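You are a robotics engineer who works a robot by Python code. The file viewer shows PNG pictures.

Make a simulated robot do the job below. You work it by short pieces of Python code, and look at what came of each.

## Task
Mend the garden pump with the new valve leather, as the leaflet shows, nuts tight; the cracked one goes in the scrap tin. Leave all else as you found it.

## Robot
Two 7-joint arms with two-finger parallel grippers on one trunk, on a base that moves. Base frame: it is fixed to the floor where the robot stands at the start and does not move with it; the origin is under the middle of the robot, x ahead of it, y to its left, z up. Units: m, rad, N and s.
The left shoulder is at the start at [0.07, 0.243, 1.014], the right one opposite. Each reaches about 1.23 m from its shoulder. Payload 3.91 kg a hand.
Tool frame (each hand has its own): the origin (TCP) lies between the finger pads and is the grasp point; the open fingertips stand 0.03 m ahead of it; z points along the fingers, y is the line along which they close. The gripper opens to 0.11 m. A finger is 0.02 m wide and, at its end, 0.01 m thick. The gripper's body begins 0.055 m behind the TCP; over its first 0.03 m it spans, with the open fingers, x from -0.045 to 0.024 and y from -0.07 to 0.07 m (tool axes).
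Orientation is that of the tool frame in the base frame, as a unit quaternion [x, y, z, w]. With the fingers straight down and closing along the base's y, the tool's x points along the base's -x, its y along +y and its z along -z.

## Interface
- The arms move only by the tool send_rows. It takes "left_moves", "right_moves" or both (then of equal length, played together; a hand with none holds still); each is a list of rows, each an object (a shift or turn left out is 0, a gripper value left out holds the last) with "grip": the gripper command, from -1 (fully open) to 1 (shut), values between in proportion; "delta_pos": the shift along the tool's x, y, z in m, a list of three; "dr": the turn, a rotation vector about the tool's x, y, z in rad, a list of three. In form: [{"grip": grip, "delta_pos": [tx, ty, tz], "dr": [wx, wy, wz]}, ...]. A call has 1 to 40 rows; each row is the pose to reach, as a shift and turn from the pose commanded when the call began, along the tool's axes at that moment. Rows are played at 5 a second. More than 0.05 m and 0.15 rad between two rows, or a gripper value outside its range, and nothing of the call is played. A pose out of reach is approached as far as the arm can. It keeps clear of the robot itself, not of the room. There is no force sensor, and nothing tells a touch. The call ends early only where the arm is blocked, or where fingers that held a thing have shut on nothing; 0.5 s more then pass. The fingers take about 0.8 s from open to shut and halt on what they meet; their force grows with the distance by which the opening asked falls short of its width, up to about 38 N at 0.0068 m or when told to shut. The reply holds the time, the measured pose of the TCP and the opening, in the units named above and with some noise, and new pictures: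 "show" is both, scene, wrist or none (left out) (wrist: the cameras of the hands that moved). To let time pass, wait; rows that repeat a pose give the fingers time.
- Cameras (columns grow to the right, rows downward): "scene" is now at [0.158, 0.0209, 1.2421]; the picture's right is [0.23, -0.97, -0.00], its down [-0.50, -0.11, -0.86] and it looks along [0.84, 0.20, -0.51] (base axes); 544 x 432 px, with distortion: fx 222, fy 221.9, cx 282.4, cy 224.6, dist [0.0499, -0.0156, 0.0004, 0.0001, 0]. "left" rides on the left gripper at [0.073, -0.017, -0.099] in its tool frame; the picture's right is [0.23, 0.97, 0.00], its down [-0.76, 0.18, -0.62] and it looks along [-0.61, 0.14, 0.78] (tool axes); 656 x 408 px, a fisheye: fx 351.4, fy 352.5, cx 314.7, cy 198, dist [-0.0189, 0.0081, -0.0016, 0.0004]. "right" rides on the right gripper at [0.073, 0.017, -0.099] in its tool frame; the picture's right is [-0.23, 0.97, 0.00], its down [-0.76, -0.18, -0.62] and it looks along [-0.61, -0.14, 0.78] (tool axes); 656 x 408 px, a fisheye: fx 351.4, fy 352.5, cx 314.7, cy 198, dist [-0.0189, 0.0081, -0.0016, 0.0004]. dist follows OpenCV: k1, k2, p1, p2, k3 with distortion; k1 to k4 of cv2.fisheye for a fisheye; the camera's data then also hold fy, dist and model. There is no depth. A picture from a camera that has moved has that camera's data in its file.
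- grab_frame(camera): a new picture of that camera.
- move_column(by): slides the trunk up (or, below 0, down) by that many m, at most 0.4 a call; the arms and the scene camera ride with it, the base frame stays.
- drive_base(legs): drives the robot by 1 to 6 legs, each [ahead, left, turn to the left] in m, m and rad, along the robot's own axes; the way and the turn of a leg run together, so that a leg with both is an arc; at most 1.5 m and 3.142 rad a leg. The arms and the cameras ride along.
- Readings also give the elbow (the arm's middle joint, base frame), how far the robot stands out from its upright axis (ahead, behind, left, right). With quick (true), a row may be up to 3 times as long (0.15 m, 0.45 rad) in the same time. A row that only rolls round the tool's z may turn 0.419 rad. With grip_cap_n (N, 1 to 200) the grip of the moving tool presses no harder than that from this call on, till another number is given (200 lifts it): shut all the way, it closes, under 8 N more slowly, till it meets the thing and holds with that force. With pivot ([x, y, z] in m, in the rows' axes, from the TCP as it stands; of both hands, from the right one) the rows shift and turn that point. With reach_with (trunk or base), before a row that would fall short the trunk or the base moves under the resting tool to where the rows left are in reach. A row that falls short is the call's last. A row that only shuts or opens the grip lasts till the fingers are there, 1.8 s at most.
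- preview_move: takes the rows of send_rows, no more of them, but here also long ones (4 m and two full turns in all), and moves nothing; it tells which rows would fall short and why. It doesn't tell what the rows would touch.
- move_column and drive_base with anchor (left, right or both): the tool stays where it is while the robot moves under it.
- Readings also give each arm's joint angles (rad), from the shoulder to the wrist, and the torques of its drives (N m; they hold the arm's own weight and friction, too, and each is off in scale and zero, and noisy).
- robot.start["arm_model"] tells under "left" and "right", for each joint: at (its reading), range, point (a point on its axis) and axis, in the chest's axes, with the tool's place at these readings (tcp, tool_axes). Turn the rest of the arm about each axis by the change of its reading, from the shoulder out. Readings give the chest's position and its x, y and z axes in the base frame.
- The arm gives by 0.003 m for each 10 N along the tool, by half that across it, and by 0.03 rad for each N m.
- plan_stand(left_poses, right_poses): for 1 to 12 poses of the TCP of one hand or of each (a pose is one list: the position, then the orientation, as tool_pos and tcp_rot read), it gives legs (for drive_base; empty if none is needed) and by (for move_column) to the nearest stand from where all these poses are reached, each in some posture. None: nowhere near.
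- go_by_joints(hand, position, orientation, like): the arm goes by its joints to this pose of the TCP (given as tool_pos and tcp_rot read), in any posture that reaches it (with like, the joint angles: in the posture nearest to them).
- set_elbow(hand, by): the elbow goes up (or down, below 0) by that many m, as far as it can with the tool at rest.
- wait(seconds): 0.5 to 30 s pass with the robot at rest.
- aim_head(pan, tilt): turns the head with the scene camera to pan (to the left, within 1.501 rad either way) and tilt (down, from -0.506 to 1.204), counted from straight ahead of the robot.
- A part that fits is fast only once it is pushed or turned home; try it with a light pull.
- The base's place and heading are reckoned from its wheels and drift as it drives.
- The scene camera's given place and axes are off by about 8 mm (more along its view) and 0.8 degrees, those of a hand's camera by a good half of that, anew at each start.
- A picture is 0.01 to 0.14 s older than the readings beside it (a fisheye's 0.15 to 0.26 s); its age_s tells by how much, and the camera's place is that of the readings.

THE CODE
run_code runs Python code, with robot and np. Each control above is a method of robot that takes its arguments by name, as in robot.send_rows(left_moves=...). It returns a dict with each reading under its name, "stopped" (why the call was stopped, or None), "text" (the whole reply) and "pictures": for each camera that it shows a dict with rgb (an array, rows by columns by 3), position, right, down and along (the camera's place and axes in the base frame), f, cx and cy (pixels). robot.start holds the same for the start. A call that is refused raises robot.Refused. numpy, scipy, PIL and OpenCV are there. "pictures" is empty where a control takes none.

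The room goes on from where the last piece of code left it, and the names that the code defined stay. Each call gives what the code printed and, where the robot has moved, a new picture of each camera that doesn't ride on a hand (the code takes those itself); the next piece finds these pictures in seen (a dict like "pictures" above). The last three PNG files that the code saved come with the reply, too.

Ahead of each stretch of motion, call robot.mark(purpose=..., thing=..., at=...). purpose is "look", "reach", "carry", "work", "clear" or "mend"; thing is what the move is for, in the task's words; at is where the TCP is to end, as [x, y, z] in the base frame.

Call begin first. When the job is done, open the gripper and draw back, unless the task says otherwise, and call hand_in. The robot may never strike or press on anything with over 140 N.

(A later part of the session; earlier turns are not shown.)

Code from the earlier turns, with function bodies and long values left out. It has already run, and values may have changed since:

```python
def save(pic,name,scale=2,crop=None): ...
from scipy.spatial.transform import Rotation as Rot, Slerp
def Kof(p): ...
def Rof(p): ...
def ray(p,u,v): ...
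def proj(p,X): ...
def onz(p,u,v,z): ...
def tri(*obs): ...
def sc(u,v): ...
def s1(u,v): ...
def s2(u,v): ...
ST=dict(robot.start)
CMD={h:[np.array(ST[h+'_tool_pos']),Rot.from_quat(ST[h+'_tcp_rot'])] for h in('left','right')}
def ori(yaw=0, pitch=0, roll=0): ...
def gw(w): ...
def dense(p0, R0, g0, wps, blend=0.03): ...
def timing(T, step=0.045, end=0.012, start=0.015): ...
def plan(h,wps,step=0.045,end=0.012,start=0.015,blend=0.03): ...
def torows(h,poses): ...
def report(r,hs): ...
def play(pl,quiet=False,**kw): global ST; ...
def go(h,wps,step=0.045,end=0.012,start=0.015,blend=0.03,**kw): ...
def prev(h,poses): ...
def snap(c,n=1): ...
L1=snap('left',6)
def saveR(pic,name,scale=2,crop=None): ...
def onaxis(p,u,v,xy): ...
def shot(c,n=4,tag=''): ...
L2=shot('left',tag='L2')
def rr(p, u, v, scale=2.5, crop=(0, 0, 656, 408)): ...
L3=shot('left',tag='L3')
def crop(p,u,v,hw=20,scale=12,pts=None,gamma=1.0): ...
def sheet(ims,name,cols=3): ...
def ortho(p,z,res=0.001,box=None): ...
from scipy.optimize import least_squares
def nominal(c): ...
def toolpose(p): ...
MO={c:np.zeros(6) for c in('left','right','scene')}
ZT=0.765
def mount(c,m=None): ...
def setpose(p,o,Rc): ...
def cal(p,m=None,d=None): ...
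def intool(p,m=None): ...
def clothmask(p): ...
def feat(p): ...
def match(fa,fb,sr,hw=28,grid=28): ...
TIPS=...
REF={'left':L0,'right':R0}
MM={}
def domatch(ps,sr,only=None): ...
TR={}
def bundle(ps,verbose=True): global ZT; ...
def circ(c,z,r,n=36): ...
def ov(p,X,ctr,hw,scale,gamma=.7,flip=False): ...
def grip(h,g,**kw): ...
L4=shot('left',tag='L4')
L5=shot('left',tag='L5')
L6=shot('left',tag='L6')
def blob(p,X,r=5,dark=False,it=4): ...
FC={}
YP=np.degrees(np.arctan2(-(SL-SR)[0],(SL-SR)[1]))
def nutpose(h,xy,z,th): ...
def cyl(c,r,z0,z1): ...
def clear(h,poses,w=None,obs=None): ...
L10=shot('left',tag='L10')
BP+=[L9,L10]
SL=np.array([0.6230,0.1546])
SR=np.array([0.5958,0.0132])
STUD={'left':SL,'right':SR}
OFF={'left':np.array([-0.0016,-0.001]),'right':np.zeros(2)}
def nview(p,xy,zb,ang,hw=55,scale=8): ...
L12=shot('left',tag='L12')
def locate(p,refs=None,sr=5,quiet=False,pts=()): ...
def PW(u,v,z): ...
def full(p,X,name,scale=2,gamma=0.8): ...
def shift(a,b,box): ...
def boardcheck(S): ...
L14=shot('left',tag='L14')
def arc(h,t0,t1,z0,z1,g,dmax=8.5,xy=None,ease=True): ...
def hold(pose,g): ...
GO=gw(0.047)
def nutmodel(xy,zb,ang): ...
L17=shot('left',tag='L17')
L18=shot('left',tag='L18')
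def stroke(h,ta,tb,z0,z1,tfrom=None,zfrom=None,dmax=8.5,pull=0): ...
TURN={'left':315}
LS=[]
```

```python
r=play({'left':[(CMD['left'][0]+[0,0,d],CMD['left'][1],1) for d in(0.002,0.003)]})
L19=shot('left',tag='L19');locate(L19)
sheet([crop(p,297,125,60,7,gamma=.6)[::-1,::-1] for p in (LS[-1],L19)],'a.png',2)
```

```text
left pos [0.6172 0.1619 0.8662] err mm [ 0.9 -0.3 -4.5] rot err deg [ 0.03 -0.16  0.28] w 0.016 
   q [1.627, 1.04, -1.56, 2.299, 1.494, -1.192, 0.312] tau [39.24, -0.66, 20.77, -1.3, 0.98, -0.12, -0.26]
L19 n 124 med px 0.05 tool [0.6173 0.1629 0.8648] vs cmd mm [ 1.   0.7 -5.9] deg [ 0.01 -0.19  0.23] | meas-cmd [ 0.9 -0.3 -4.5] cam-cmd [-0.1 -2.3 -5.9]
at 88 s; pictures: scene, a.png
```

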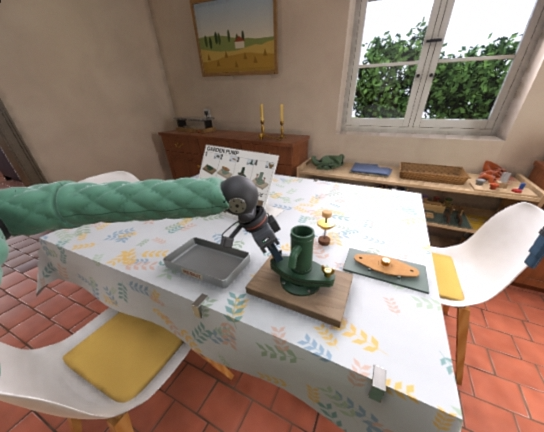

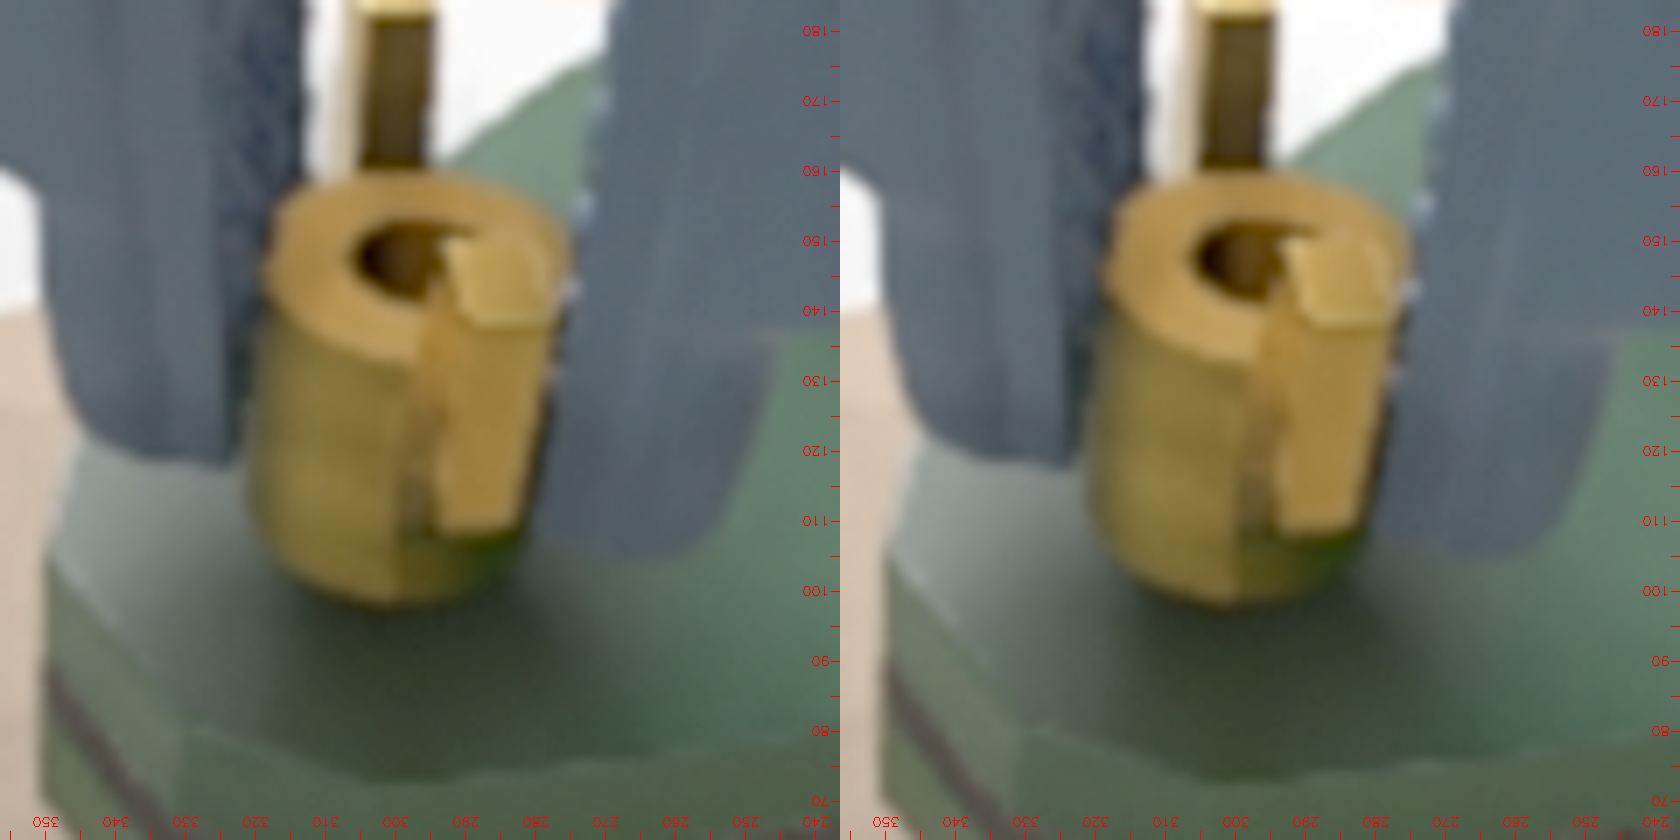

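```python
def pivot(h): return CMD[h][0]+CMD[h][1].apply([0,0,0.0225])
def stroke(h,ta,tb,z0,z1,tfrom=None,dmax=8.5,pull=0):
    back=arc(h,tb if tfrom is None else tfrom,ta,pivot(h)[2],z0,GO,ease=False)
    r0=play({h:hold(CMD[h],GO)+back+hold(back[-1],1)},quiet=True)
    if r0['stopped']: return r0,0
    a=arc(h,ta,tb,z0,z1,1,dmax)
    for k,f in((-3,.3),(-2,.8),(-1,1)): a[k]=(a[k][0]+[0,0,pull*f],a[k][1],1)
    r=play({h:a},quiet=True); r['w0']=r0[h+'_width']
    rise=r[h+'_tool_pos'][2]-r0[h+'_tool_pos'][2]
    print('w',r0[h+'_width'],r[h+'_width'],'rise mm %.1f'%(rise*1e3),'err',np.round((r[h+'_tool_pos']-CMD[h][0])*1e3,1),'rot',np.round(np.degrees((Rot.from_quat(r[h+'_tcp_rot'])*CMD[h][1].inv()).as_rotvec()),2),'tau',r[h+'_joint torques'])
    return r,rise
LS=[];TURN['left']=787
for k in range(4):
    z0=0.8405+TURN['left']/360*0.0015; ta=-23 if k==0 else -45
    r,rise=stroke('left',ta,45,z0,z0+0.0005,pull=0.0035);TURN['left']+=45-ta
    p=shot('left',tag='Lu%d'%TURN['left']);LS.append(p)
    if r['stopped'] or rise>0.002 or abs(r['w0']-r['left_width'])>0.003: break
print(TURN)
sheet([crop(p,297,125,60,7,gamma=.6)[::-1,::-1] for p in LS],'a.png',2)
```

```text
w 0.0323 0.0323 rise mm -0.5 err [ 0.4 -0.8 -2.2] rot [ 0.4  -0.23  0.23] tau [34.53, -2.65, 16.87, 2.85, 0.96, 0.0, -0.59]
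w 0.0169 0.0169 rise mm -0.7 err [ 2.1 -0.4 -2.8] rot [ 0.3  -0.18  0.21] tau [37.57, -2.55, 18.76, 1.03, 0.66, 0.15, -0.63]
w 0.0323 0.0323 rise mm -0.8 err [ 2.8  0.2 -3.4] rot [ 0.49 -0.18 -0.03] tau [38.5, -2.4, 20.87, -2.44, 0.13, 0.51, -0.63]
w 0.0167 0.0167 rise mm 3.9 err [ 0.1 -0.1 -0.1] rot [0.18 0.01 0.06] tau [33.77, -2.41, 13.52, -1.35, 0.52, -0.25, -0.5]
{'left': 1125}
at 115 s; pictures: scene, a.png
```

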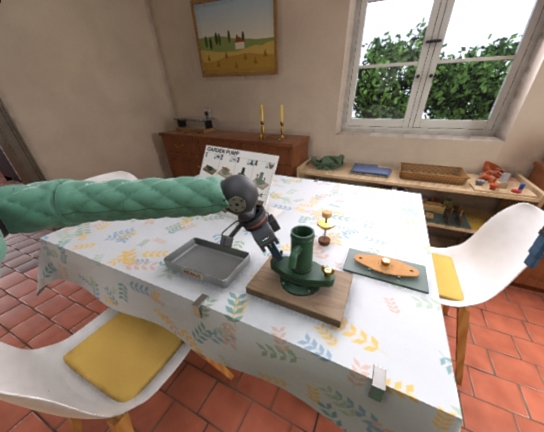

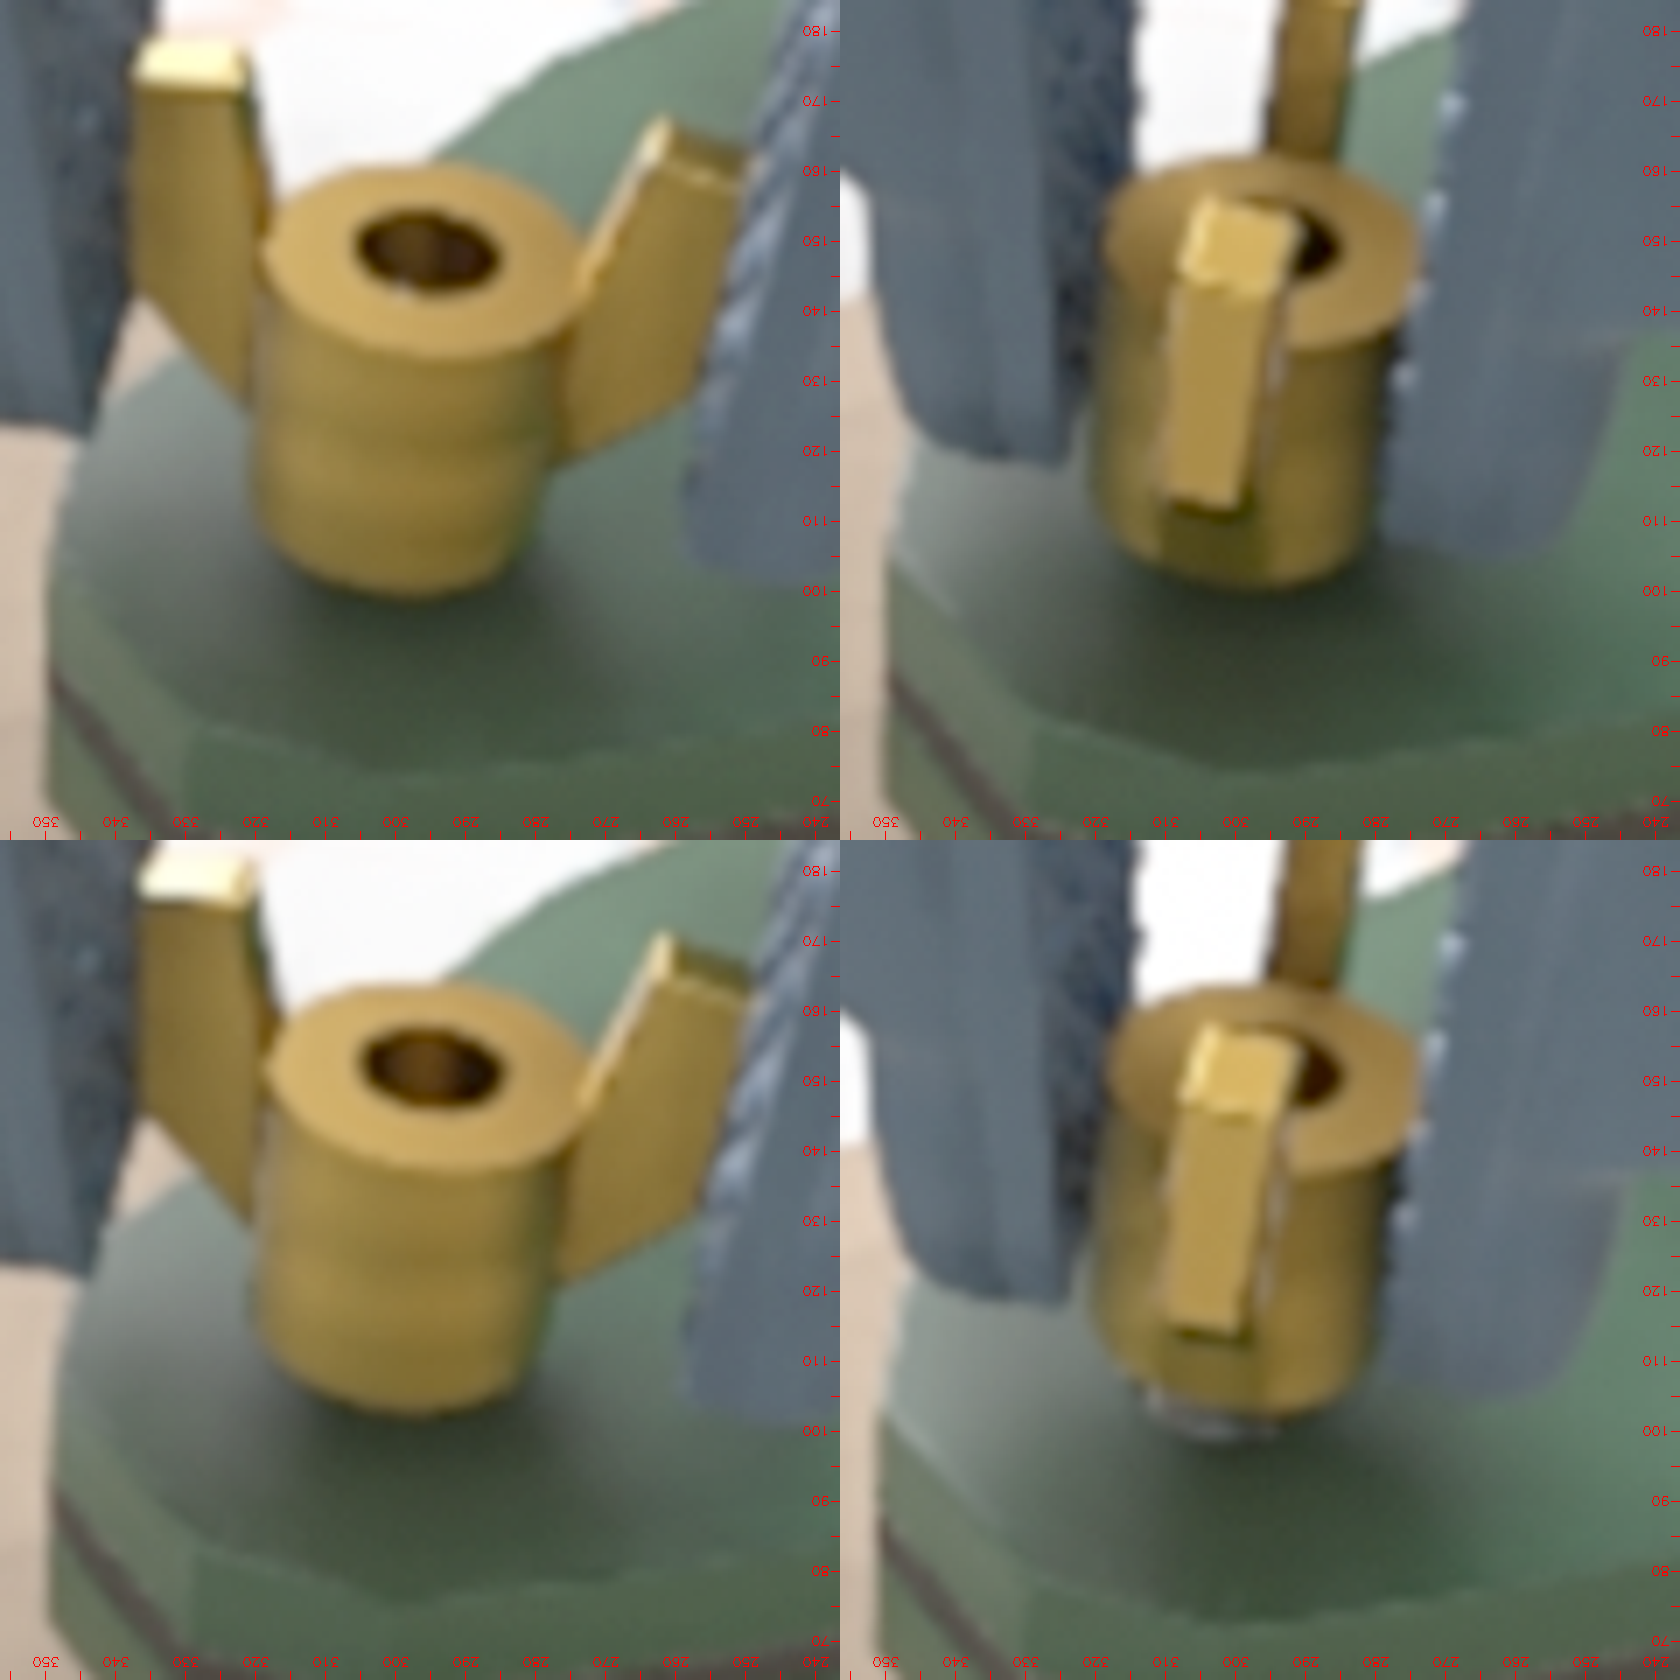

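```python
NS={'left':np.array([0.775,0.185])}
p1,R1=nutpose('left',NS['left'],0.7645,45)
robot.mark(purpose='carry',thing='left wing nut',at=p1.tolist())
p0=CMD['left'][0].copy()
r=go('left',[(p0+[0,0,0.025],)],start=0.005,end=0.004)
L20=shot('left',tag='L20');locate(L20);saveR(L20,'b.png',2)
if not r['stopped'] and abs(r['left_width']-0.0167)<0.002 and abs(r['left_tool_pos'][2]-CMD['left'][0][2])<0.003:
    r=go('left',[(p1+[-0.02,0,0.085],),(p1+[0,0,0.03],),(p1,)],end=0.004)
    L21=shot('left',tag='L21');locate(L21);saveR(L21,'c.png',2)
```

```text
left pos [0.6174 0.1629 0.8956] err mm [1.1 0.7 1.2] rot err deg [-0.01  0.09 -0.13] w 0.0167 
   q [1.684, 1.038, -1.567, 2.29, 1.555, -1.204, 0.298] tau [31.51, -3.51, 14.11, -0.48, 0.1, -0.29, -0.54]
L20 n 151 med px 0.05 tool [0.6175 0.1637 0.8924] vs cmd mm [ 1.2  1.5 -2. ] deg [-0.07  0.02 -0.03] | meas-cmd [1.1 0.7 1.2] cam-cmd [ 1.9 -1.1 -0.2]
left pos [0.769  0.1945 0.7875] err mm [-0.9  1.9  2.4] rot err deg [-0.04 -0.15  0.01] w 0.0167 
   q [1.545, 0.942, -1.628, 1.941, 1.508, -1.077, 0.028] tau [37.97, -0.64, 14.65, 0.99, 0.39, -0.65, -0.4]
L21 n 2 med px -1.00 tool [0.7691 0.1943 0.7865] vs cmd mm [-0.7  1.8  1.4] deg [-0.04 -0.11  0.02] | meas-cmd [-0.9  1.9  2.4] cam-cmd [-0.6  1.6  0.3]
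at 119 s; pictures: scene, b.png, c.png
```

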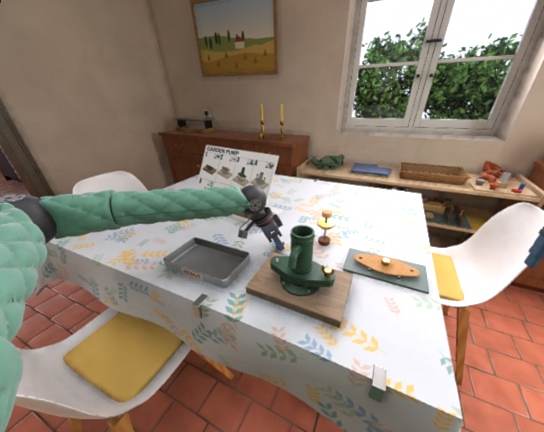

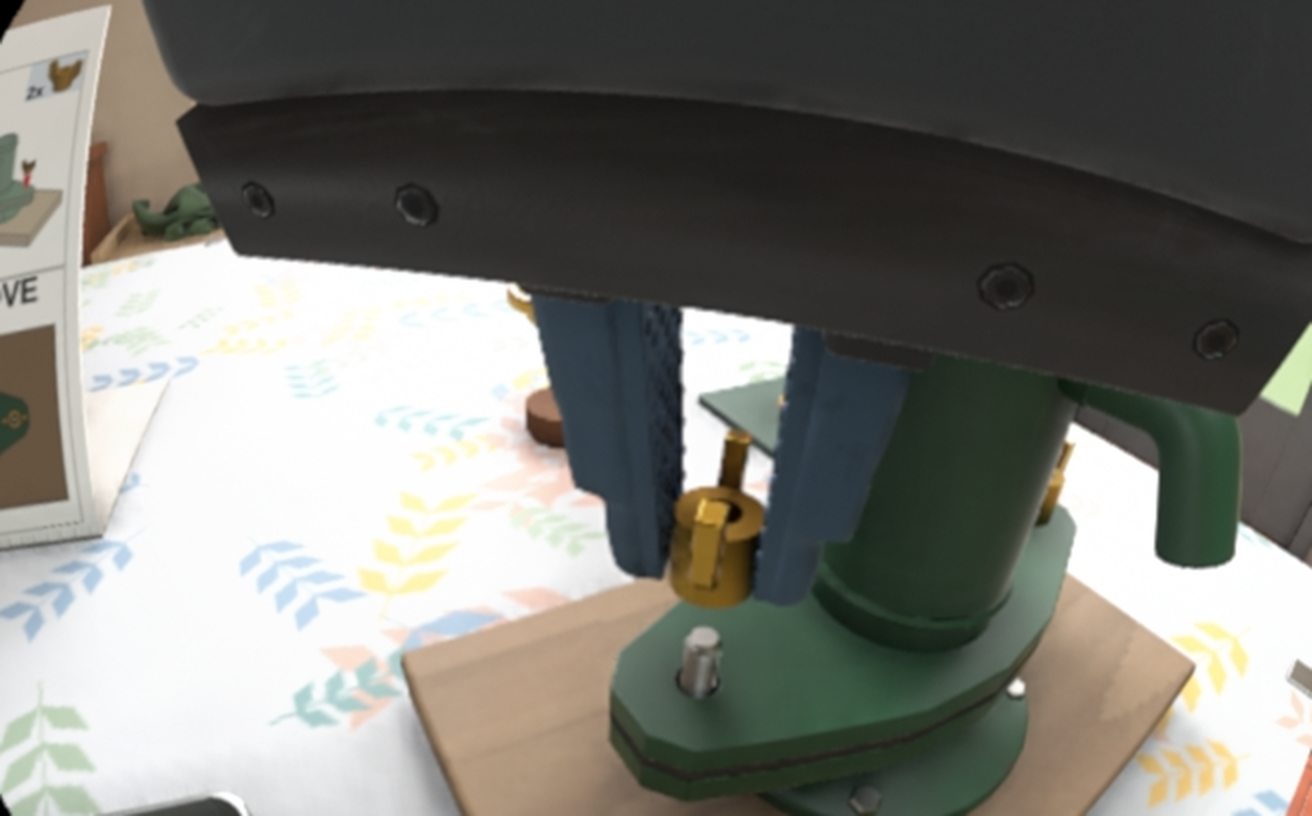

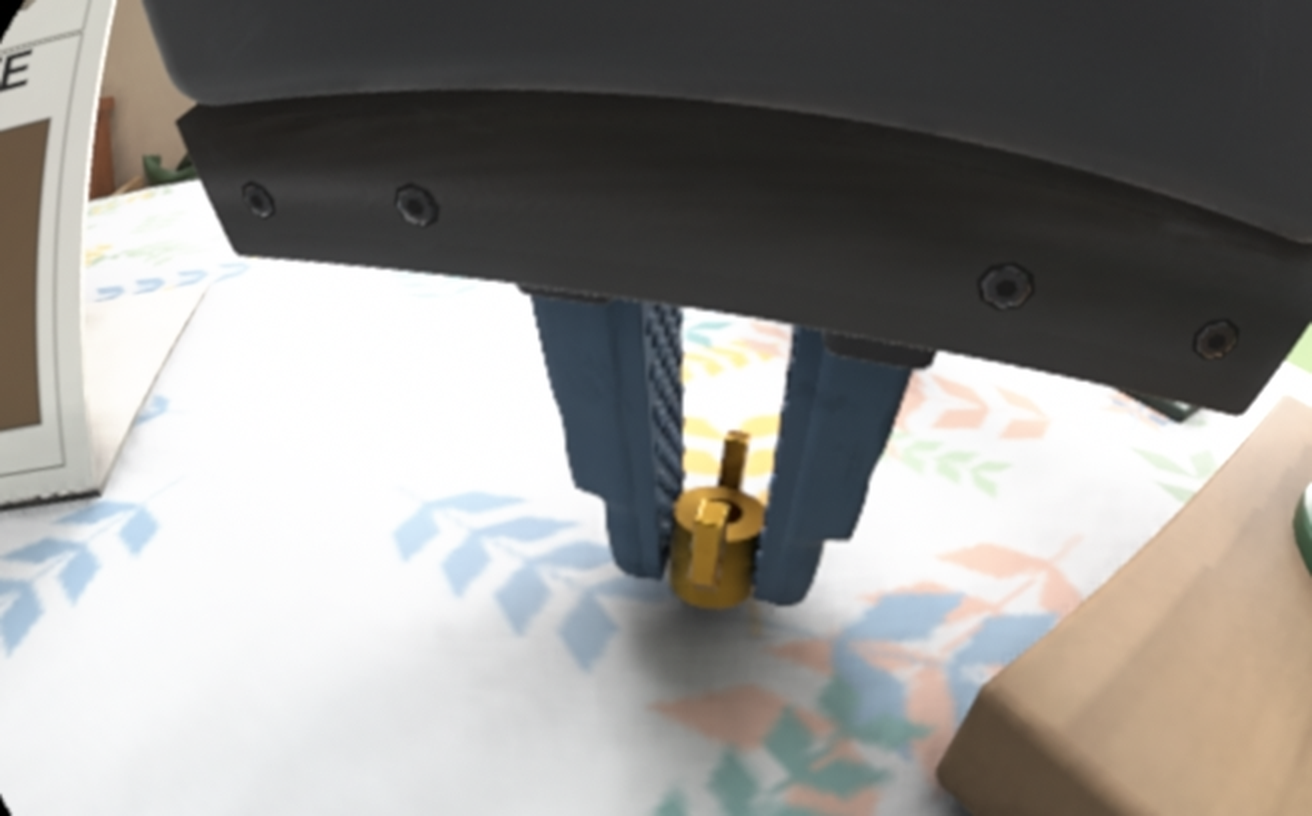

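```python
def settle():
    r=robot.wait(seconds=0.5);ST.update(r);return r
r=settle();report(r,['left'])
L22=shot('left',tag='L22');locate(L22,sr=12);locate(L21,sr=20);saveR(L22,'c.png',2)
```

```text
left pos [0.769  0.1945 0.7875] err mm [-0.9  1.9  2.4] rot err deg [-0.04 -0.15  0.01] w 0.0167 
   q [1.543, 0.942, -1.628, 1.939, 1.51, -1.077, 0.028] tau [38.52, -0.15, 13.85, 0.21, 0.44, -0.53, -0.49]
L22 n 14 med px 0.10 tool [0.7694 0.1945 0.7855] vs cmd mm [-0.5  1.9  0.5] deg [-0.   -0.11  0.02] | meas-cmd [-0.9  1.9  2.4] cam-cmd [-0.6  1.6  0.3]
L21 n 15 med px 0.12 tool [0.77   0.1946 0.7893] vs cmd mm [0.2 2.  4.2] deg [-0.02 -0.15 -0.01] | meas-cmd [-0.9  1.9  2.4] cam-cmd [-0.6  1.6  0.3]
at 119 s; pictures: scene, c.png
```

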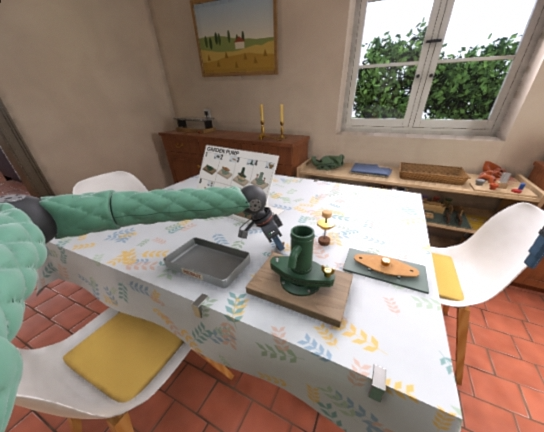

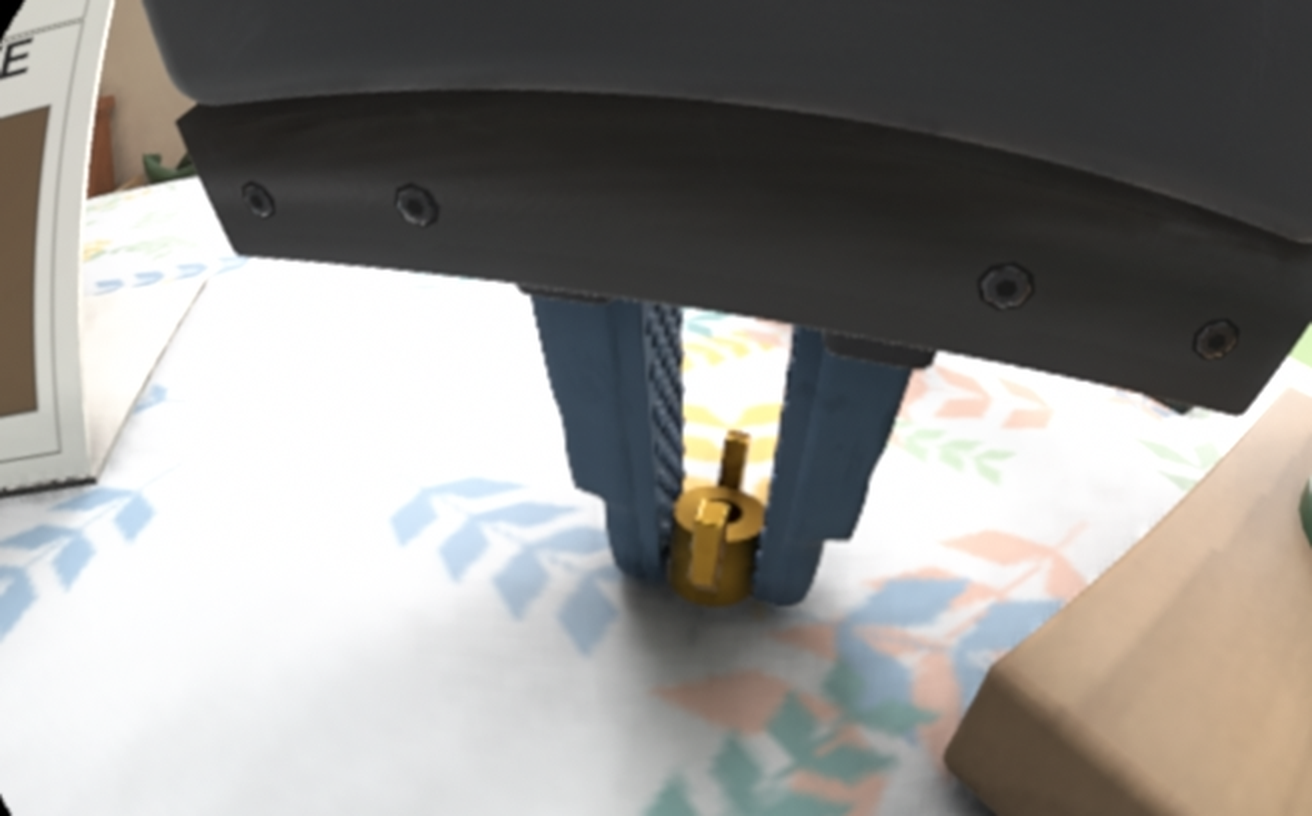

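```python
p1=p1-[0,0,0.001]; NUTPICK={'left':(p1.copy(),R1)}
robot.mark(purpose='clear',thing='left wing nut',at=[0.755,0.245,0.88])
r=play({'left':[(p1,R1,1),(p1,R1,gw(0.036))]})
L23=shot('left',tag='L23')
r=go('left',[(p1+[0,0,0.04],),([0.755,0.245,0.88],)])
pr,Rr=nutpose('right',SR,0.90,0)
pl=plan('right',[([0.60,-0.17,0.97],ori(-60,-5),gw(0.06))])
clear('right',pl);prev('right',pl)
robot.mark(purpose='reach',thing='right wing nut',at=nutpose('right',SR,0.8405,0)[0].tolist())
r=play({'right':pl});settle()
R1p=shot('right',tag='R1');L24=shot('left',tag='L24');locate(L24);locate(R1p,sr=10)
saveR(R1p,'a.png',2);saveR(L24,'b.png',2)
```

```text
left pos [0.7699 0.1942 0.7867] err mm [0.  1.6 2.6] rot err deg [ 0.02 -0.05 -0.  ] w 0.0353 
   q [1.543, 0.941, -1.628, 1.937, 1.508, -1.077, 0.028] tau [35.46, -1.76, 13.87, 1.65, 1.02, -0.52, -0.46]
left pos [0.7546 0.2471 0.8801] err mm [-0.4  2.1  0.1] rot err deg [-0.08 -0.   -0.02] w 0.036 
   q [1.634, 1.038, -1.56, 1.97, 1.637, -1.194, -0.045] tau [36.87, -2.73, 16.79, -0.35, 0.35, -0.29, -0.39]
{'barrel': (0.1746, 'cam', 10), 'spout': (0.2041, 'cam', 10), 'plunger': (0.2637, 'f1', 10)}
every row is in reach
right pos [ 0.5982 -0.1708  0.9702] err mm [-1.8 -0.8  0.2] rot err deg [-0.39 -0.01 -0.15] w 0.0593 
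   q [1.538, 0.88, -1.204, 2.176, -1.339, 1.803, -0.761] tau [39.69, 2.73, 15.26, -2.82, 0.14, 0.01, -0.03]
L24 n 120 med px 0.04 tool [0.7546 0.2481 0.8772] vs cmd mm [-0.4  3.1 -2.8] deg [-0.1  -0.1   0.01] | meas-cmd [-0.2  3.2 -0.8] cam-cmd [-0.1  1.7 -2.9]
R1 n 78 med px 0.10 tool [ 0.599  -0.1703  0.9696] vs cmd mm [-1.  -0.3 -0.4] deg [-0.43 -0.03 -0.1 ] | meas-cmd [-1.8 -0.9  0.2] cam-cmd [-3.5 -0.5 -0.7]
at 126 s; pictures: scene, a.png, b.png
```

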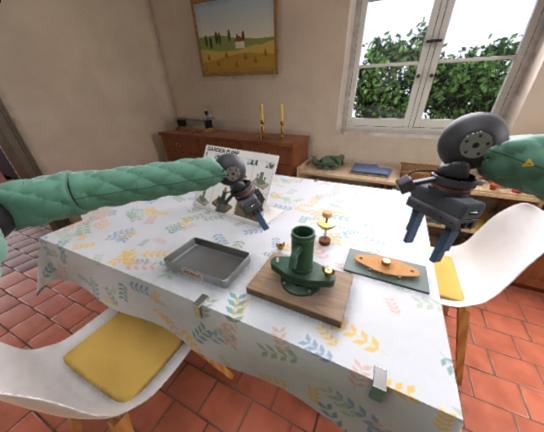

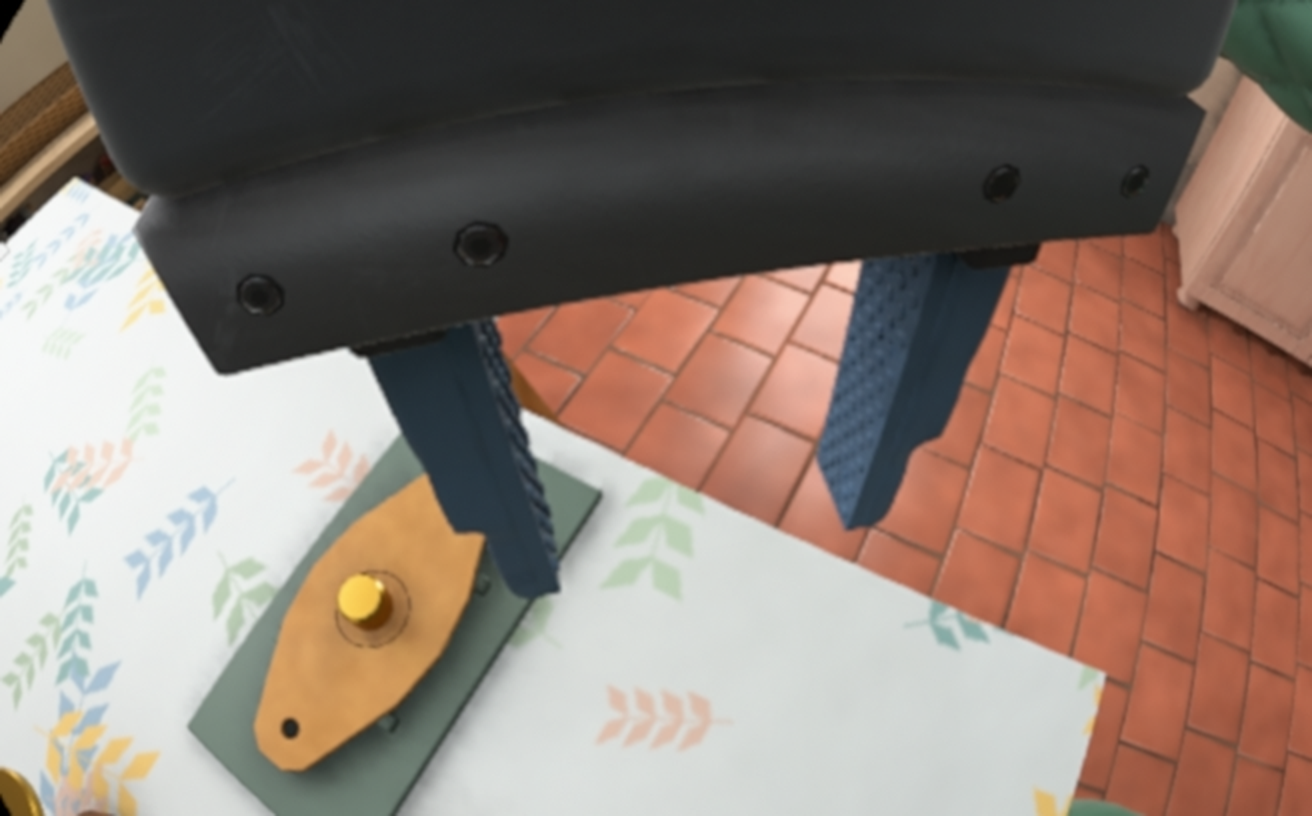

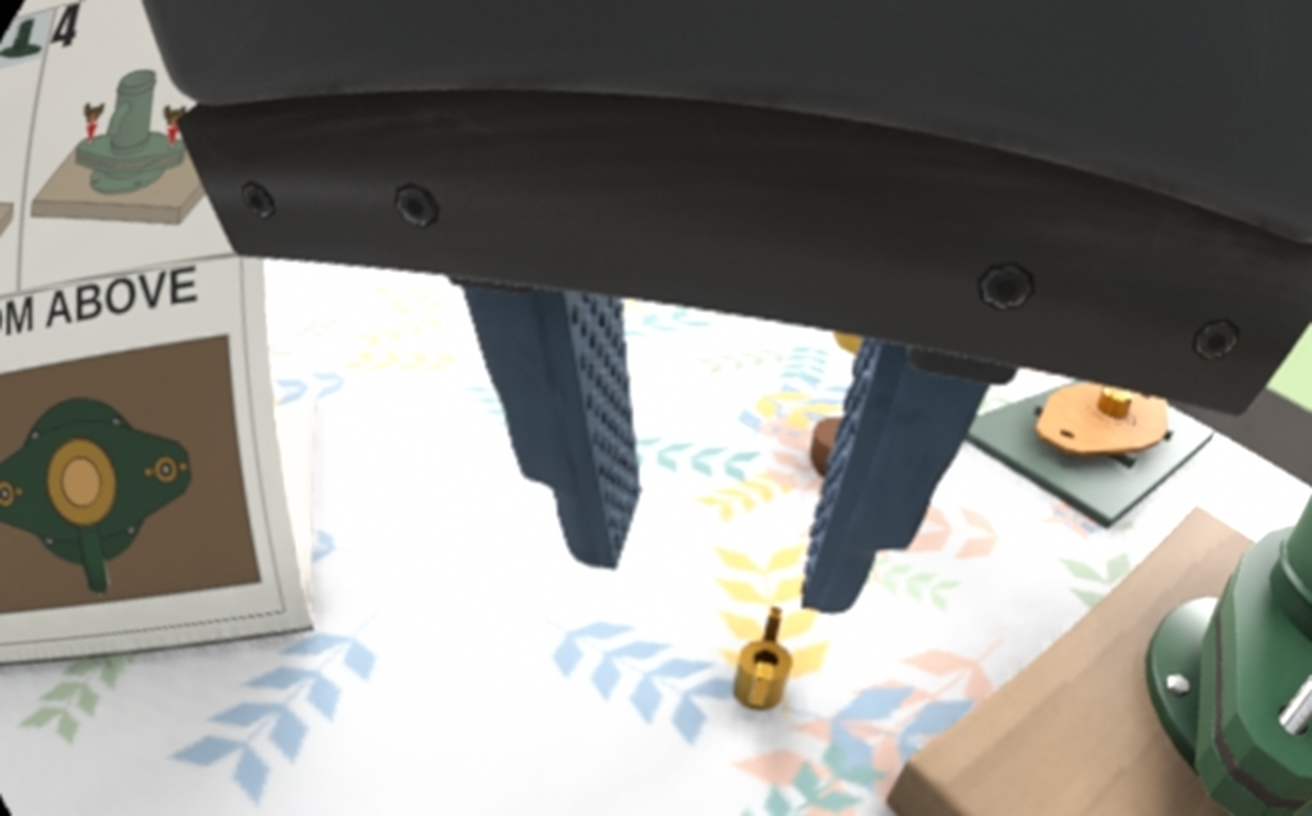

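```python
def bundle(ps,verbose=True):
    global ZT
    cams=['left','right','scene'];ix={p['tag']:i for i,p in enumerate(ps)}
    trk=[];SG=np.array([[.004]*3+[.012]*3 if p.get('stale') else [.0006]*3+[.0013]*3 for p in ps])
    for n,ob in TR.items():
        L=[(ix[t],ray(ps[ix[t]],*uv)[1]@Rof(ps[ix[t]])) for t,uv in ob.items() if t in ix]
        if len(L)>1: trk.append((n,L))
    def res(x,split=False):
        zt=x[0];mo={c:x[1+6*k:7+6*k] for k,c in enumerate(cams)};D=x[19:].reshape(-1,6)
        cs=[cal(p,mo[p['cam']],D[i]) for i,p in enumerate(ps)];O=[c['position'] for c in cs];M=[Rof(c) for c in cs];r1=[]
        for (a,b),m in MM.items():
            if a not in ix or b not in ix: continue
            i,j=ix[a],ix[b];da=m[:,:3]@M[i].T;db=m[:,3:]@M[j].T
            ta=(zt-O[i][2])/da[:,2];tb=(zt-O[j][2])/db[:,2]
            e=(O[i]+da*ta[:,None]-O[j]-db*tb[:,None])[:,:2]
            sg=np.hypot(ta/ps[i]['f']/abs(da[:,2])**.7,tb/ps[j]['f']/abs(db[:,2])**.7)
            r1.append((e/sg[:,None]/0.4).ravel())
        r1=np.concatenate(r1)
        r2=np.concatenate([(proj(intool(REF[c],mo[c]),[t[0] for t in TIPS[c]])-[t[1] for t in TIPS[c]]).ravel()/0.6 for c in TIPS])
        r3=np.r_[mo['left']/([.005]*3+[.008]*3),mo['right']/([.005]*3+[.008]*3),mo['scene']/([.01]*3+[.014]*3),(D/SG).ravel()]
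        r4=[np.zeros(0)];XX={}
        for n,L in trk:
            Am=np.zeros((3,3));b=np.zeros(3);ds=[(O[i],M[i]@d,ps[i]['f']) for i,d in L]
            for o,d,f in ds:
                Q=(np.eye(3)-np.outer(d,d))*(1 if f>300 else .1);Am+=Q;b+=Q@o
            X=np.linalg.solve(Am,b);e=[np.cross(X-o,d)/np.linalg.norm(X-o)*f/0.4 for o,d,f in ds];r4+=e;XX[n]=(X,np.round(np.linalg.norm(e,axis=1)*.4,1))
        if split: return r1,r2,r3,XX
        return np.r_[np.sign(r1)*np.sqrt(2*np.log1p(r1**2/2)),r2,r3,np.concatenate(r4)]
    x0=np.r_[ZT,MO['left'],MO['right'],MO['scene'],np.concatenate([p.get('d',np.zeros(6)) for p in ps])]
    s=least_squares(res,x0,x_scale=1e-3,max_nfev=15);x=s.x;ZT=x[0]
    for k,c in enumerate(cams): MO[c]=x[1+6*k:7+6*k]
    for i,p in enumerate(ps): p['d']=x[19+6*i:25+6*i]
    r1,r2,r3,XX=res(x,True); sd=np.sqrt(np.diag(np.linalg.inv(s.jac.T@s.jac)))
    print('ZT',ZT,sd[0],'n',len(r1)//2,'med',np.median(abs(r1))*.4,'tips',np.round(r2*.6,1))
    for k,c in enumerate(cams): print(c,np.round(MO[c]*1e3,1),'+-',np.round(sd[1+6*k:7+6*k]*1e3,1))
    if verbose:
        for p in ps: print(p['tag'],np.round(p['d']*1e3,1))
    for n in XX: print(n,*XX[n])
    FC.clear()
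for p in (L1,L2,L3,L4,L5,L6,L10): p['stale']=True
TR['newholeL']['R1']=blob(R1p,rr(R1p,290,728,2)[1:],8,True);TR['newholeL']['L24']=blob(L24,rr(L24,1067,434,2)[1:],5,True)
BP+=[L12,L14,L24,R1p];domatch(BP,6,['L12','L14','L24','R1']);bundle(BP)
S24=shot('scene',6,tag='S24');t,Rt=cal(R1p)['tool']
def boxpts(lo,hi,n=8):
    out=[]
    for ax in range(3):
        o=[k for k in range(3) if k!=ax]
        for a in(lo,hi):
            for b in(lo,hi):
                for u in np.linspace(lo[ax],hi[ax],n):
                    q=np.zeros(3);q[ax]=u;q[o[0]]=a[o[0]];q[o[1]]=b[o[1]];out.append(q)
    return np.array(out)
X=t+Rt.apply(np.vstack([boxpts([.05,-.008,-.14],[.1,.042,-.085]),boxpts([-.024,-.07,-.085],[.024,.07,-.055])]))
sheet([ov(S24,X,t+Rt.apply([0.03,0,-0.08]),60,9)],'a.png',1)
```

```text
ZT 0.7519178750147488 0.0004529293649296422 n 631 med 0.03183614136196749 tips [ 0.2 -0.1  0.5  0.2 -0.3 -0.4 -0.3  0.1  0.6  0.4 -0.4  0.5 -0.3  0.  -0.1 -0.3  0.  -0.3 -0.1 -0.   0.   0.6]
left [-6.5  7.4  3.8 -9.7  1.8 -1.8] +- [0.2 0.2 0.3 1.  1.1 1.2]
right [-2.2  1.9  2.7 -5.5 -1.5  0.5] +- [0.3 0.3 0.4 1.8 2.1 1.5]
scene [  2.4  11.7  -1.1   3.3 -10.8   2.6] +- [2.7 2.2 1.8 2.8 3.2 1.7]
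L0 [-0.2 -1.1 -0.3 -0.5  0.3  0.2]
L1 [-2.  -1.1  1.   0.7 -1.2 -0.9]
L2 [ 0.  -0.9 -0.4  1.3 -0.5  0.4]
L3 [-0.5 -0.3 -0.6  1.7 -0.7 -0.6]
R0 [-0.3 -0.1 -0.3 -0.5  0.4  0.4]
S1 [-0.  -0.  -0.   0.1 -0.   0.1]
L4 [ 0.6 -0.2  2.9  1.2  0.5  0.2]
L5 [ 0.4  0.2 -0.1  0.4  0.8  0.8]
L6 [ 0.7 -0.6 -2.3  0.7  0.7  0.6]
L9 [-0.2 -0.4  0.2 -0.1  0.2 -0.5]
L10 [-0.4  1.  -0.1  0.3 -0.5 -0.9]
L12 [ 1.1  0.3  0.3  0.2 -1.  -0.2]
L14 [-0.2  0.9 -0.2 -0.4 -0.1  1.1]
L24 [-0.7  0.2  0.  -0.3  0.2 -0.3]
R1 [ 0.6  0.1  0.2 -0.1 -0.5  0.1]
studL [0.6227 0.1544 0.8411] [0.1 0.1 0.  0.  0.1]
studR [0.5957 0.0131 0.8411] [0.  0.1 0.1 0.1 0.1]
hubL [0.6225 0.1545 0.8431] [0.1 0.1 0.1]
hubR [0.5955 0.0134 0.843 ] [0.1 0.2 0.2]
newholeR [ 0.7327 -0.2268  0.7709] [0.2 0.1 0.2 0.3 0.1 0.1 0. ]
newholeL [ 0.7596 -0.0856  0.7712] [0.1 0.1 0.1 0.3 0.2]
at 126 s; pictures: a.png
```

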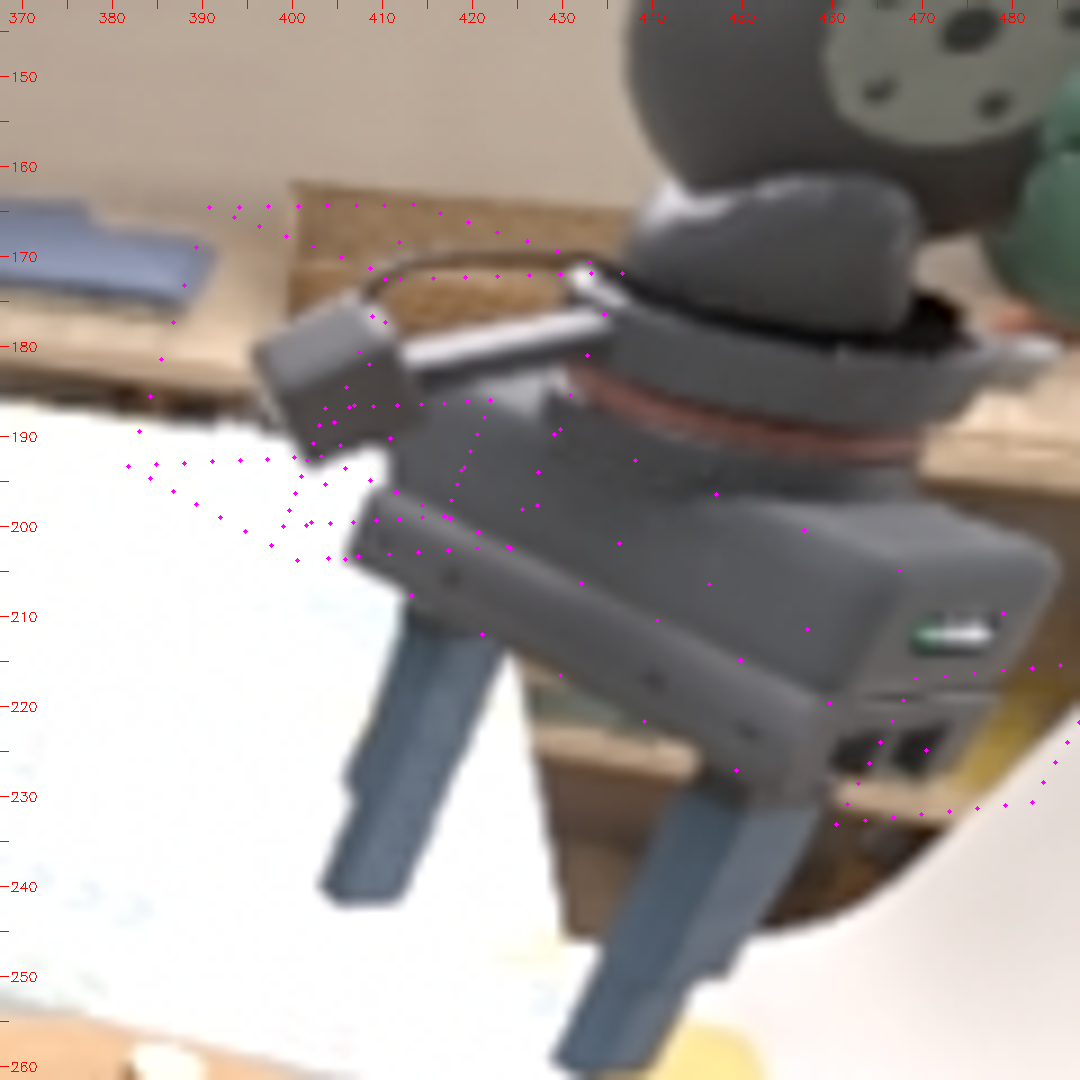

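```python
SL[:]=[0.6227,0.1545];SR[:]=[0.5956,0.0132];C=(SL+SR)/2
pr,Rr=nutpose('right',SR,0.872,0)
pl=plan('right',[(pr+[-0.005,-0.03,0.04],ori(YP-87,-11)),(pr,Rr,gw(0.04))],end=0.006)
clear('right',pl)
r=play({'right':pl});settle()
R2=shot('right',tag='R2');locate(R2);saveR(R2,'b.png',2)
sheet([nview(R2,SR,0.8268,0)],'a.png',1)
```

```text
{'barrel': (0.035, 't1', 10), 'spout': (0.0497, 't2', 10), 'plunger': (0.1794, 'body', 10)}
right pos [0.5938 0.0104 0.8924] err mm [-0.9  1.8 -1.6] rot err deg [-0.25  0.17  0.17] w 0.0395 
   q [1.484, 0.602, -1.328, 2.166, -1.566, 1.566, 0.173] tau [43.98, 3.9, 16.57, -1.12, -0.05, -0.15, -0.04]
R2 n 39 med px 0.13 tool [0.5943 0.0097 0.8932] vs cmd mm [-0.4  1.  -0.8] deg [-0.18  0.17  0.12] | meas-cmd [-1.   1.7 -1.6] cam-cmd [-2.   1.3 -1.5]
at 129 s; pictures: scene, b.png, a.png
```

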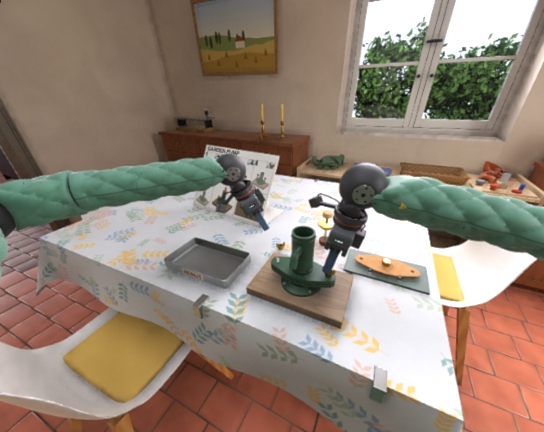

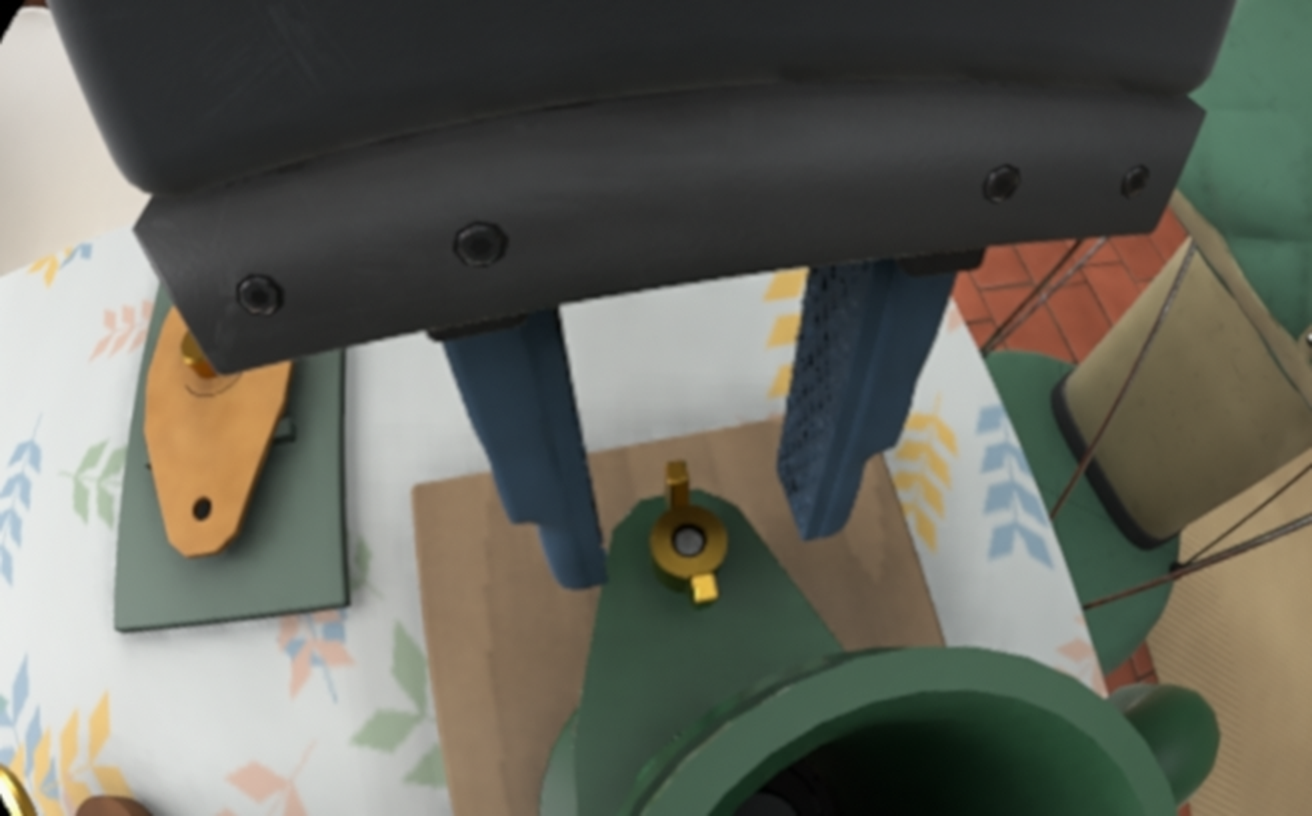

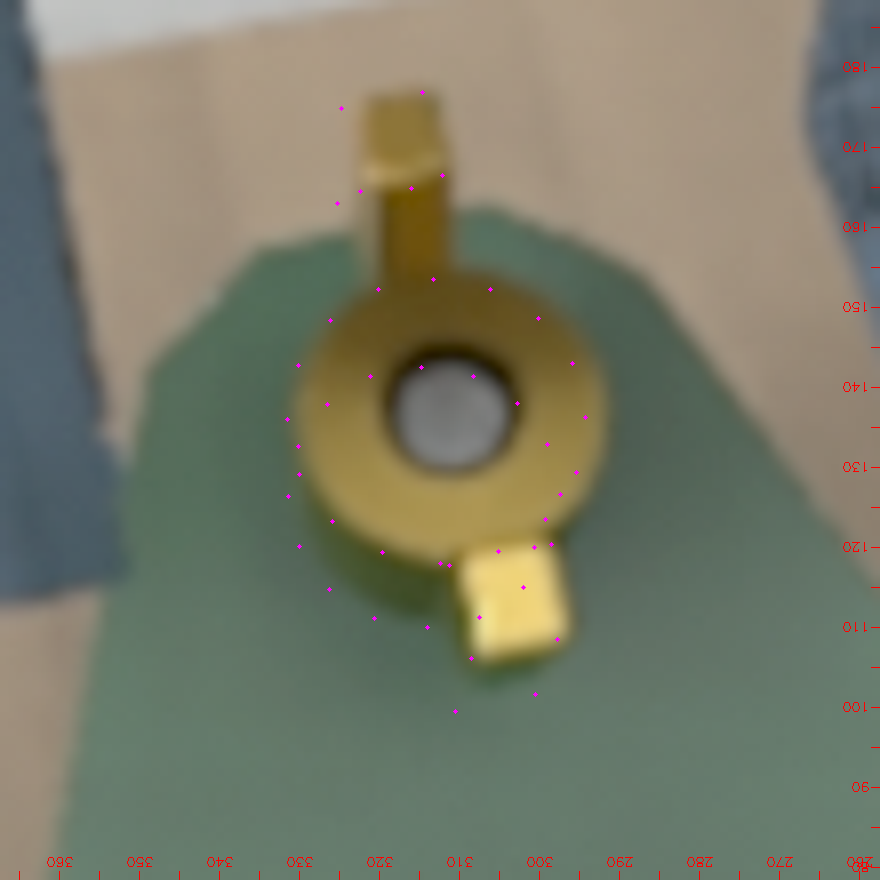

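```python
c=cal(R2);hub=onz(c,311,136.5,0.8428);t,Rt=c['tool'];pv=t+Rt.apply([0,0,.0225]);print(hub,pv)
OFF['right']=(hub-pv)[:2]*0.8;print(OFF)
pr,Rr=nutpose('right',SR+OFF['right'],0.840,0)
r=go('right',[(pr,Rr,gw(0.034))],end=0.006)
robot.mark(purpose='work',thing='right wing nut',at=nutpose('right',SR,0.845,45)[0].tolist())
r=grip('right',1);R3=shot('right',tag='R3')
r=play({'right':arc('right',0,45,0.840,0.8402,1,7)})
R4=shot('right',tag='R4');S25=shot('scene',6)
saveR(R3,'a.png',2);saveR(R4,'b.png',2);save(S25,'c.png',7,(240,160,400,330));TURN['right']=45
```

```text
[0.5947 0.0133 0.8428] [0.5951 0.0142 0.8712]
{'left': array([-0.0016,  0.    ]), 'right': array([-0.0003, -0.0007])}
right pos [0.5919 0.0094 0.8615] err mm [-2.5  1.5 -0.5] rot err deg [-0.25  0.01  0.07] w 0.0354 
   q [1.447, 0.609, -1.354, 2.178, -1.62, 1.543, 0.169] tau [43.84, 3.18, 16.1, -0.37, -0.07, -0.29, -0.06]
right pos [0.5939 0.0089 0.8612] err mm [-0.5  1.  -0.8] rot err deg [-0.35 -0.07  0.14] w 0.0167 
   q [1.447, 0.607, -1.356, 2.176, -1.62, 1.545, 0.169] tau [43.52, 2.82, 15.97, 1.55, 0.62, -0.29, 0.0]
right pos [0.597  0.0103 0.8615] err mm [-0.9  1.7 -0.7] rot err deg [-0.03 -0.28 -0.2 ] w 0.0167 
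   q [1.44, 0.588, -1.342, 2.103, -1.471, 1.592, -0.654] tau [43.3, 6.28, 14.92, 0.92, 0.6, 1.36, 0.0]
at 133 s; pictures: scene, a.png, b.png, c.png
```

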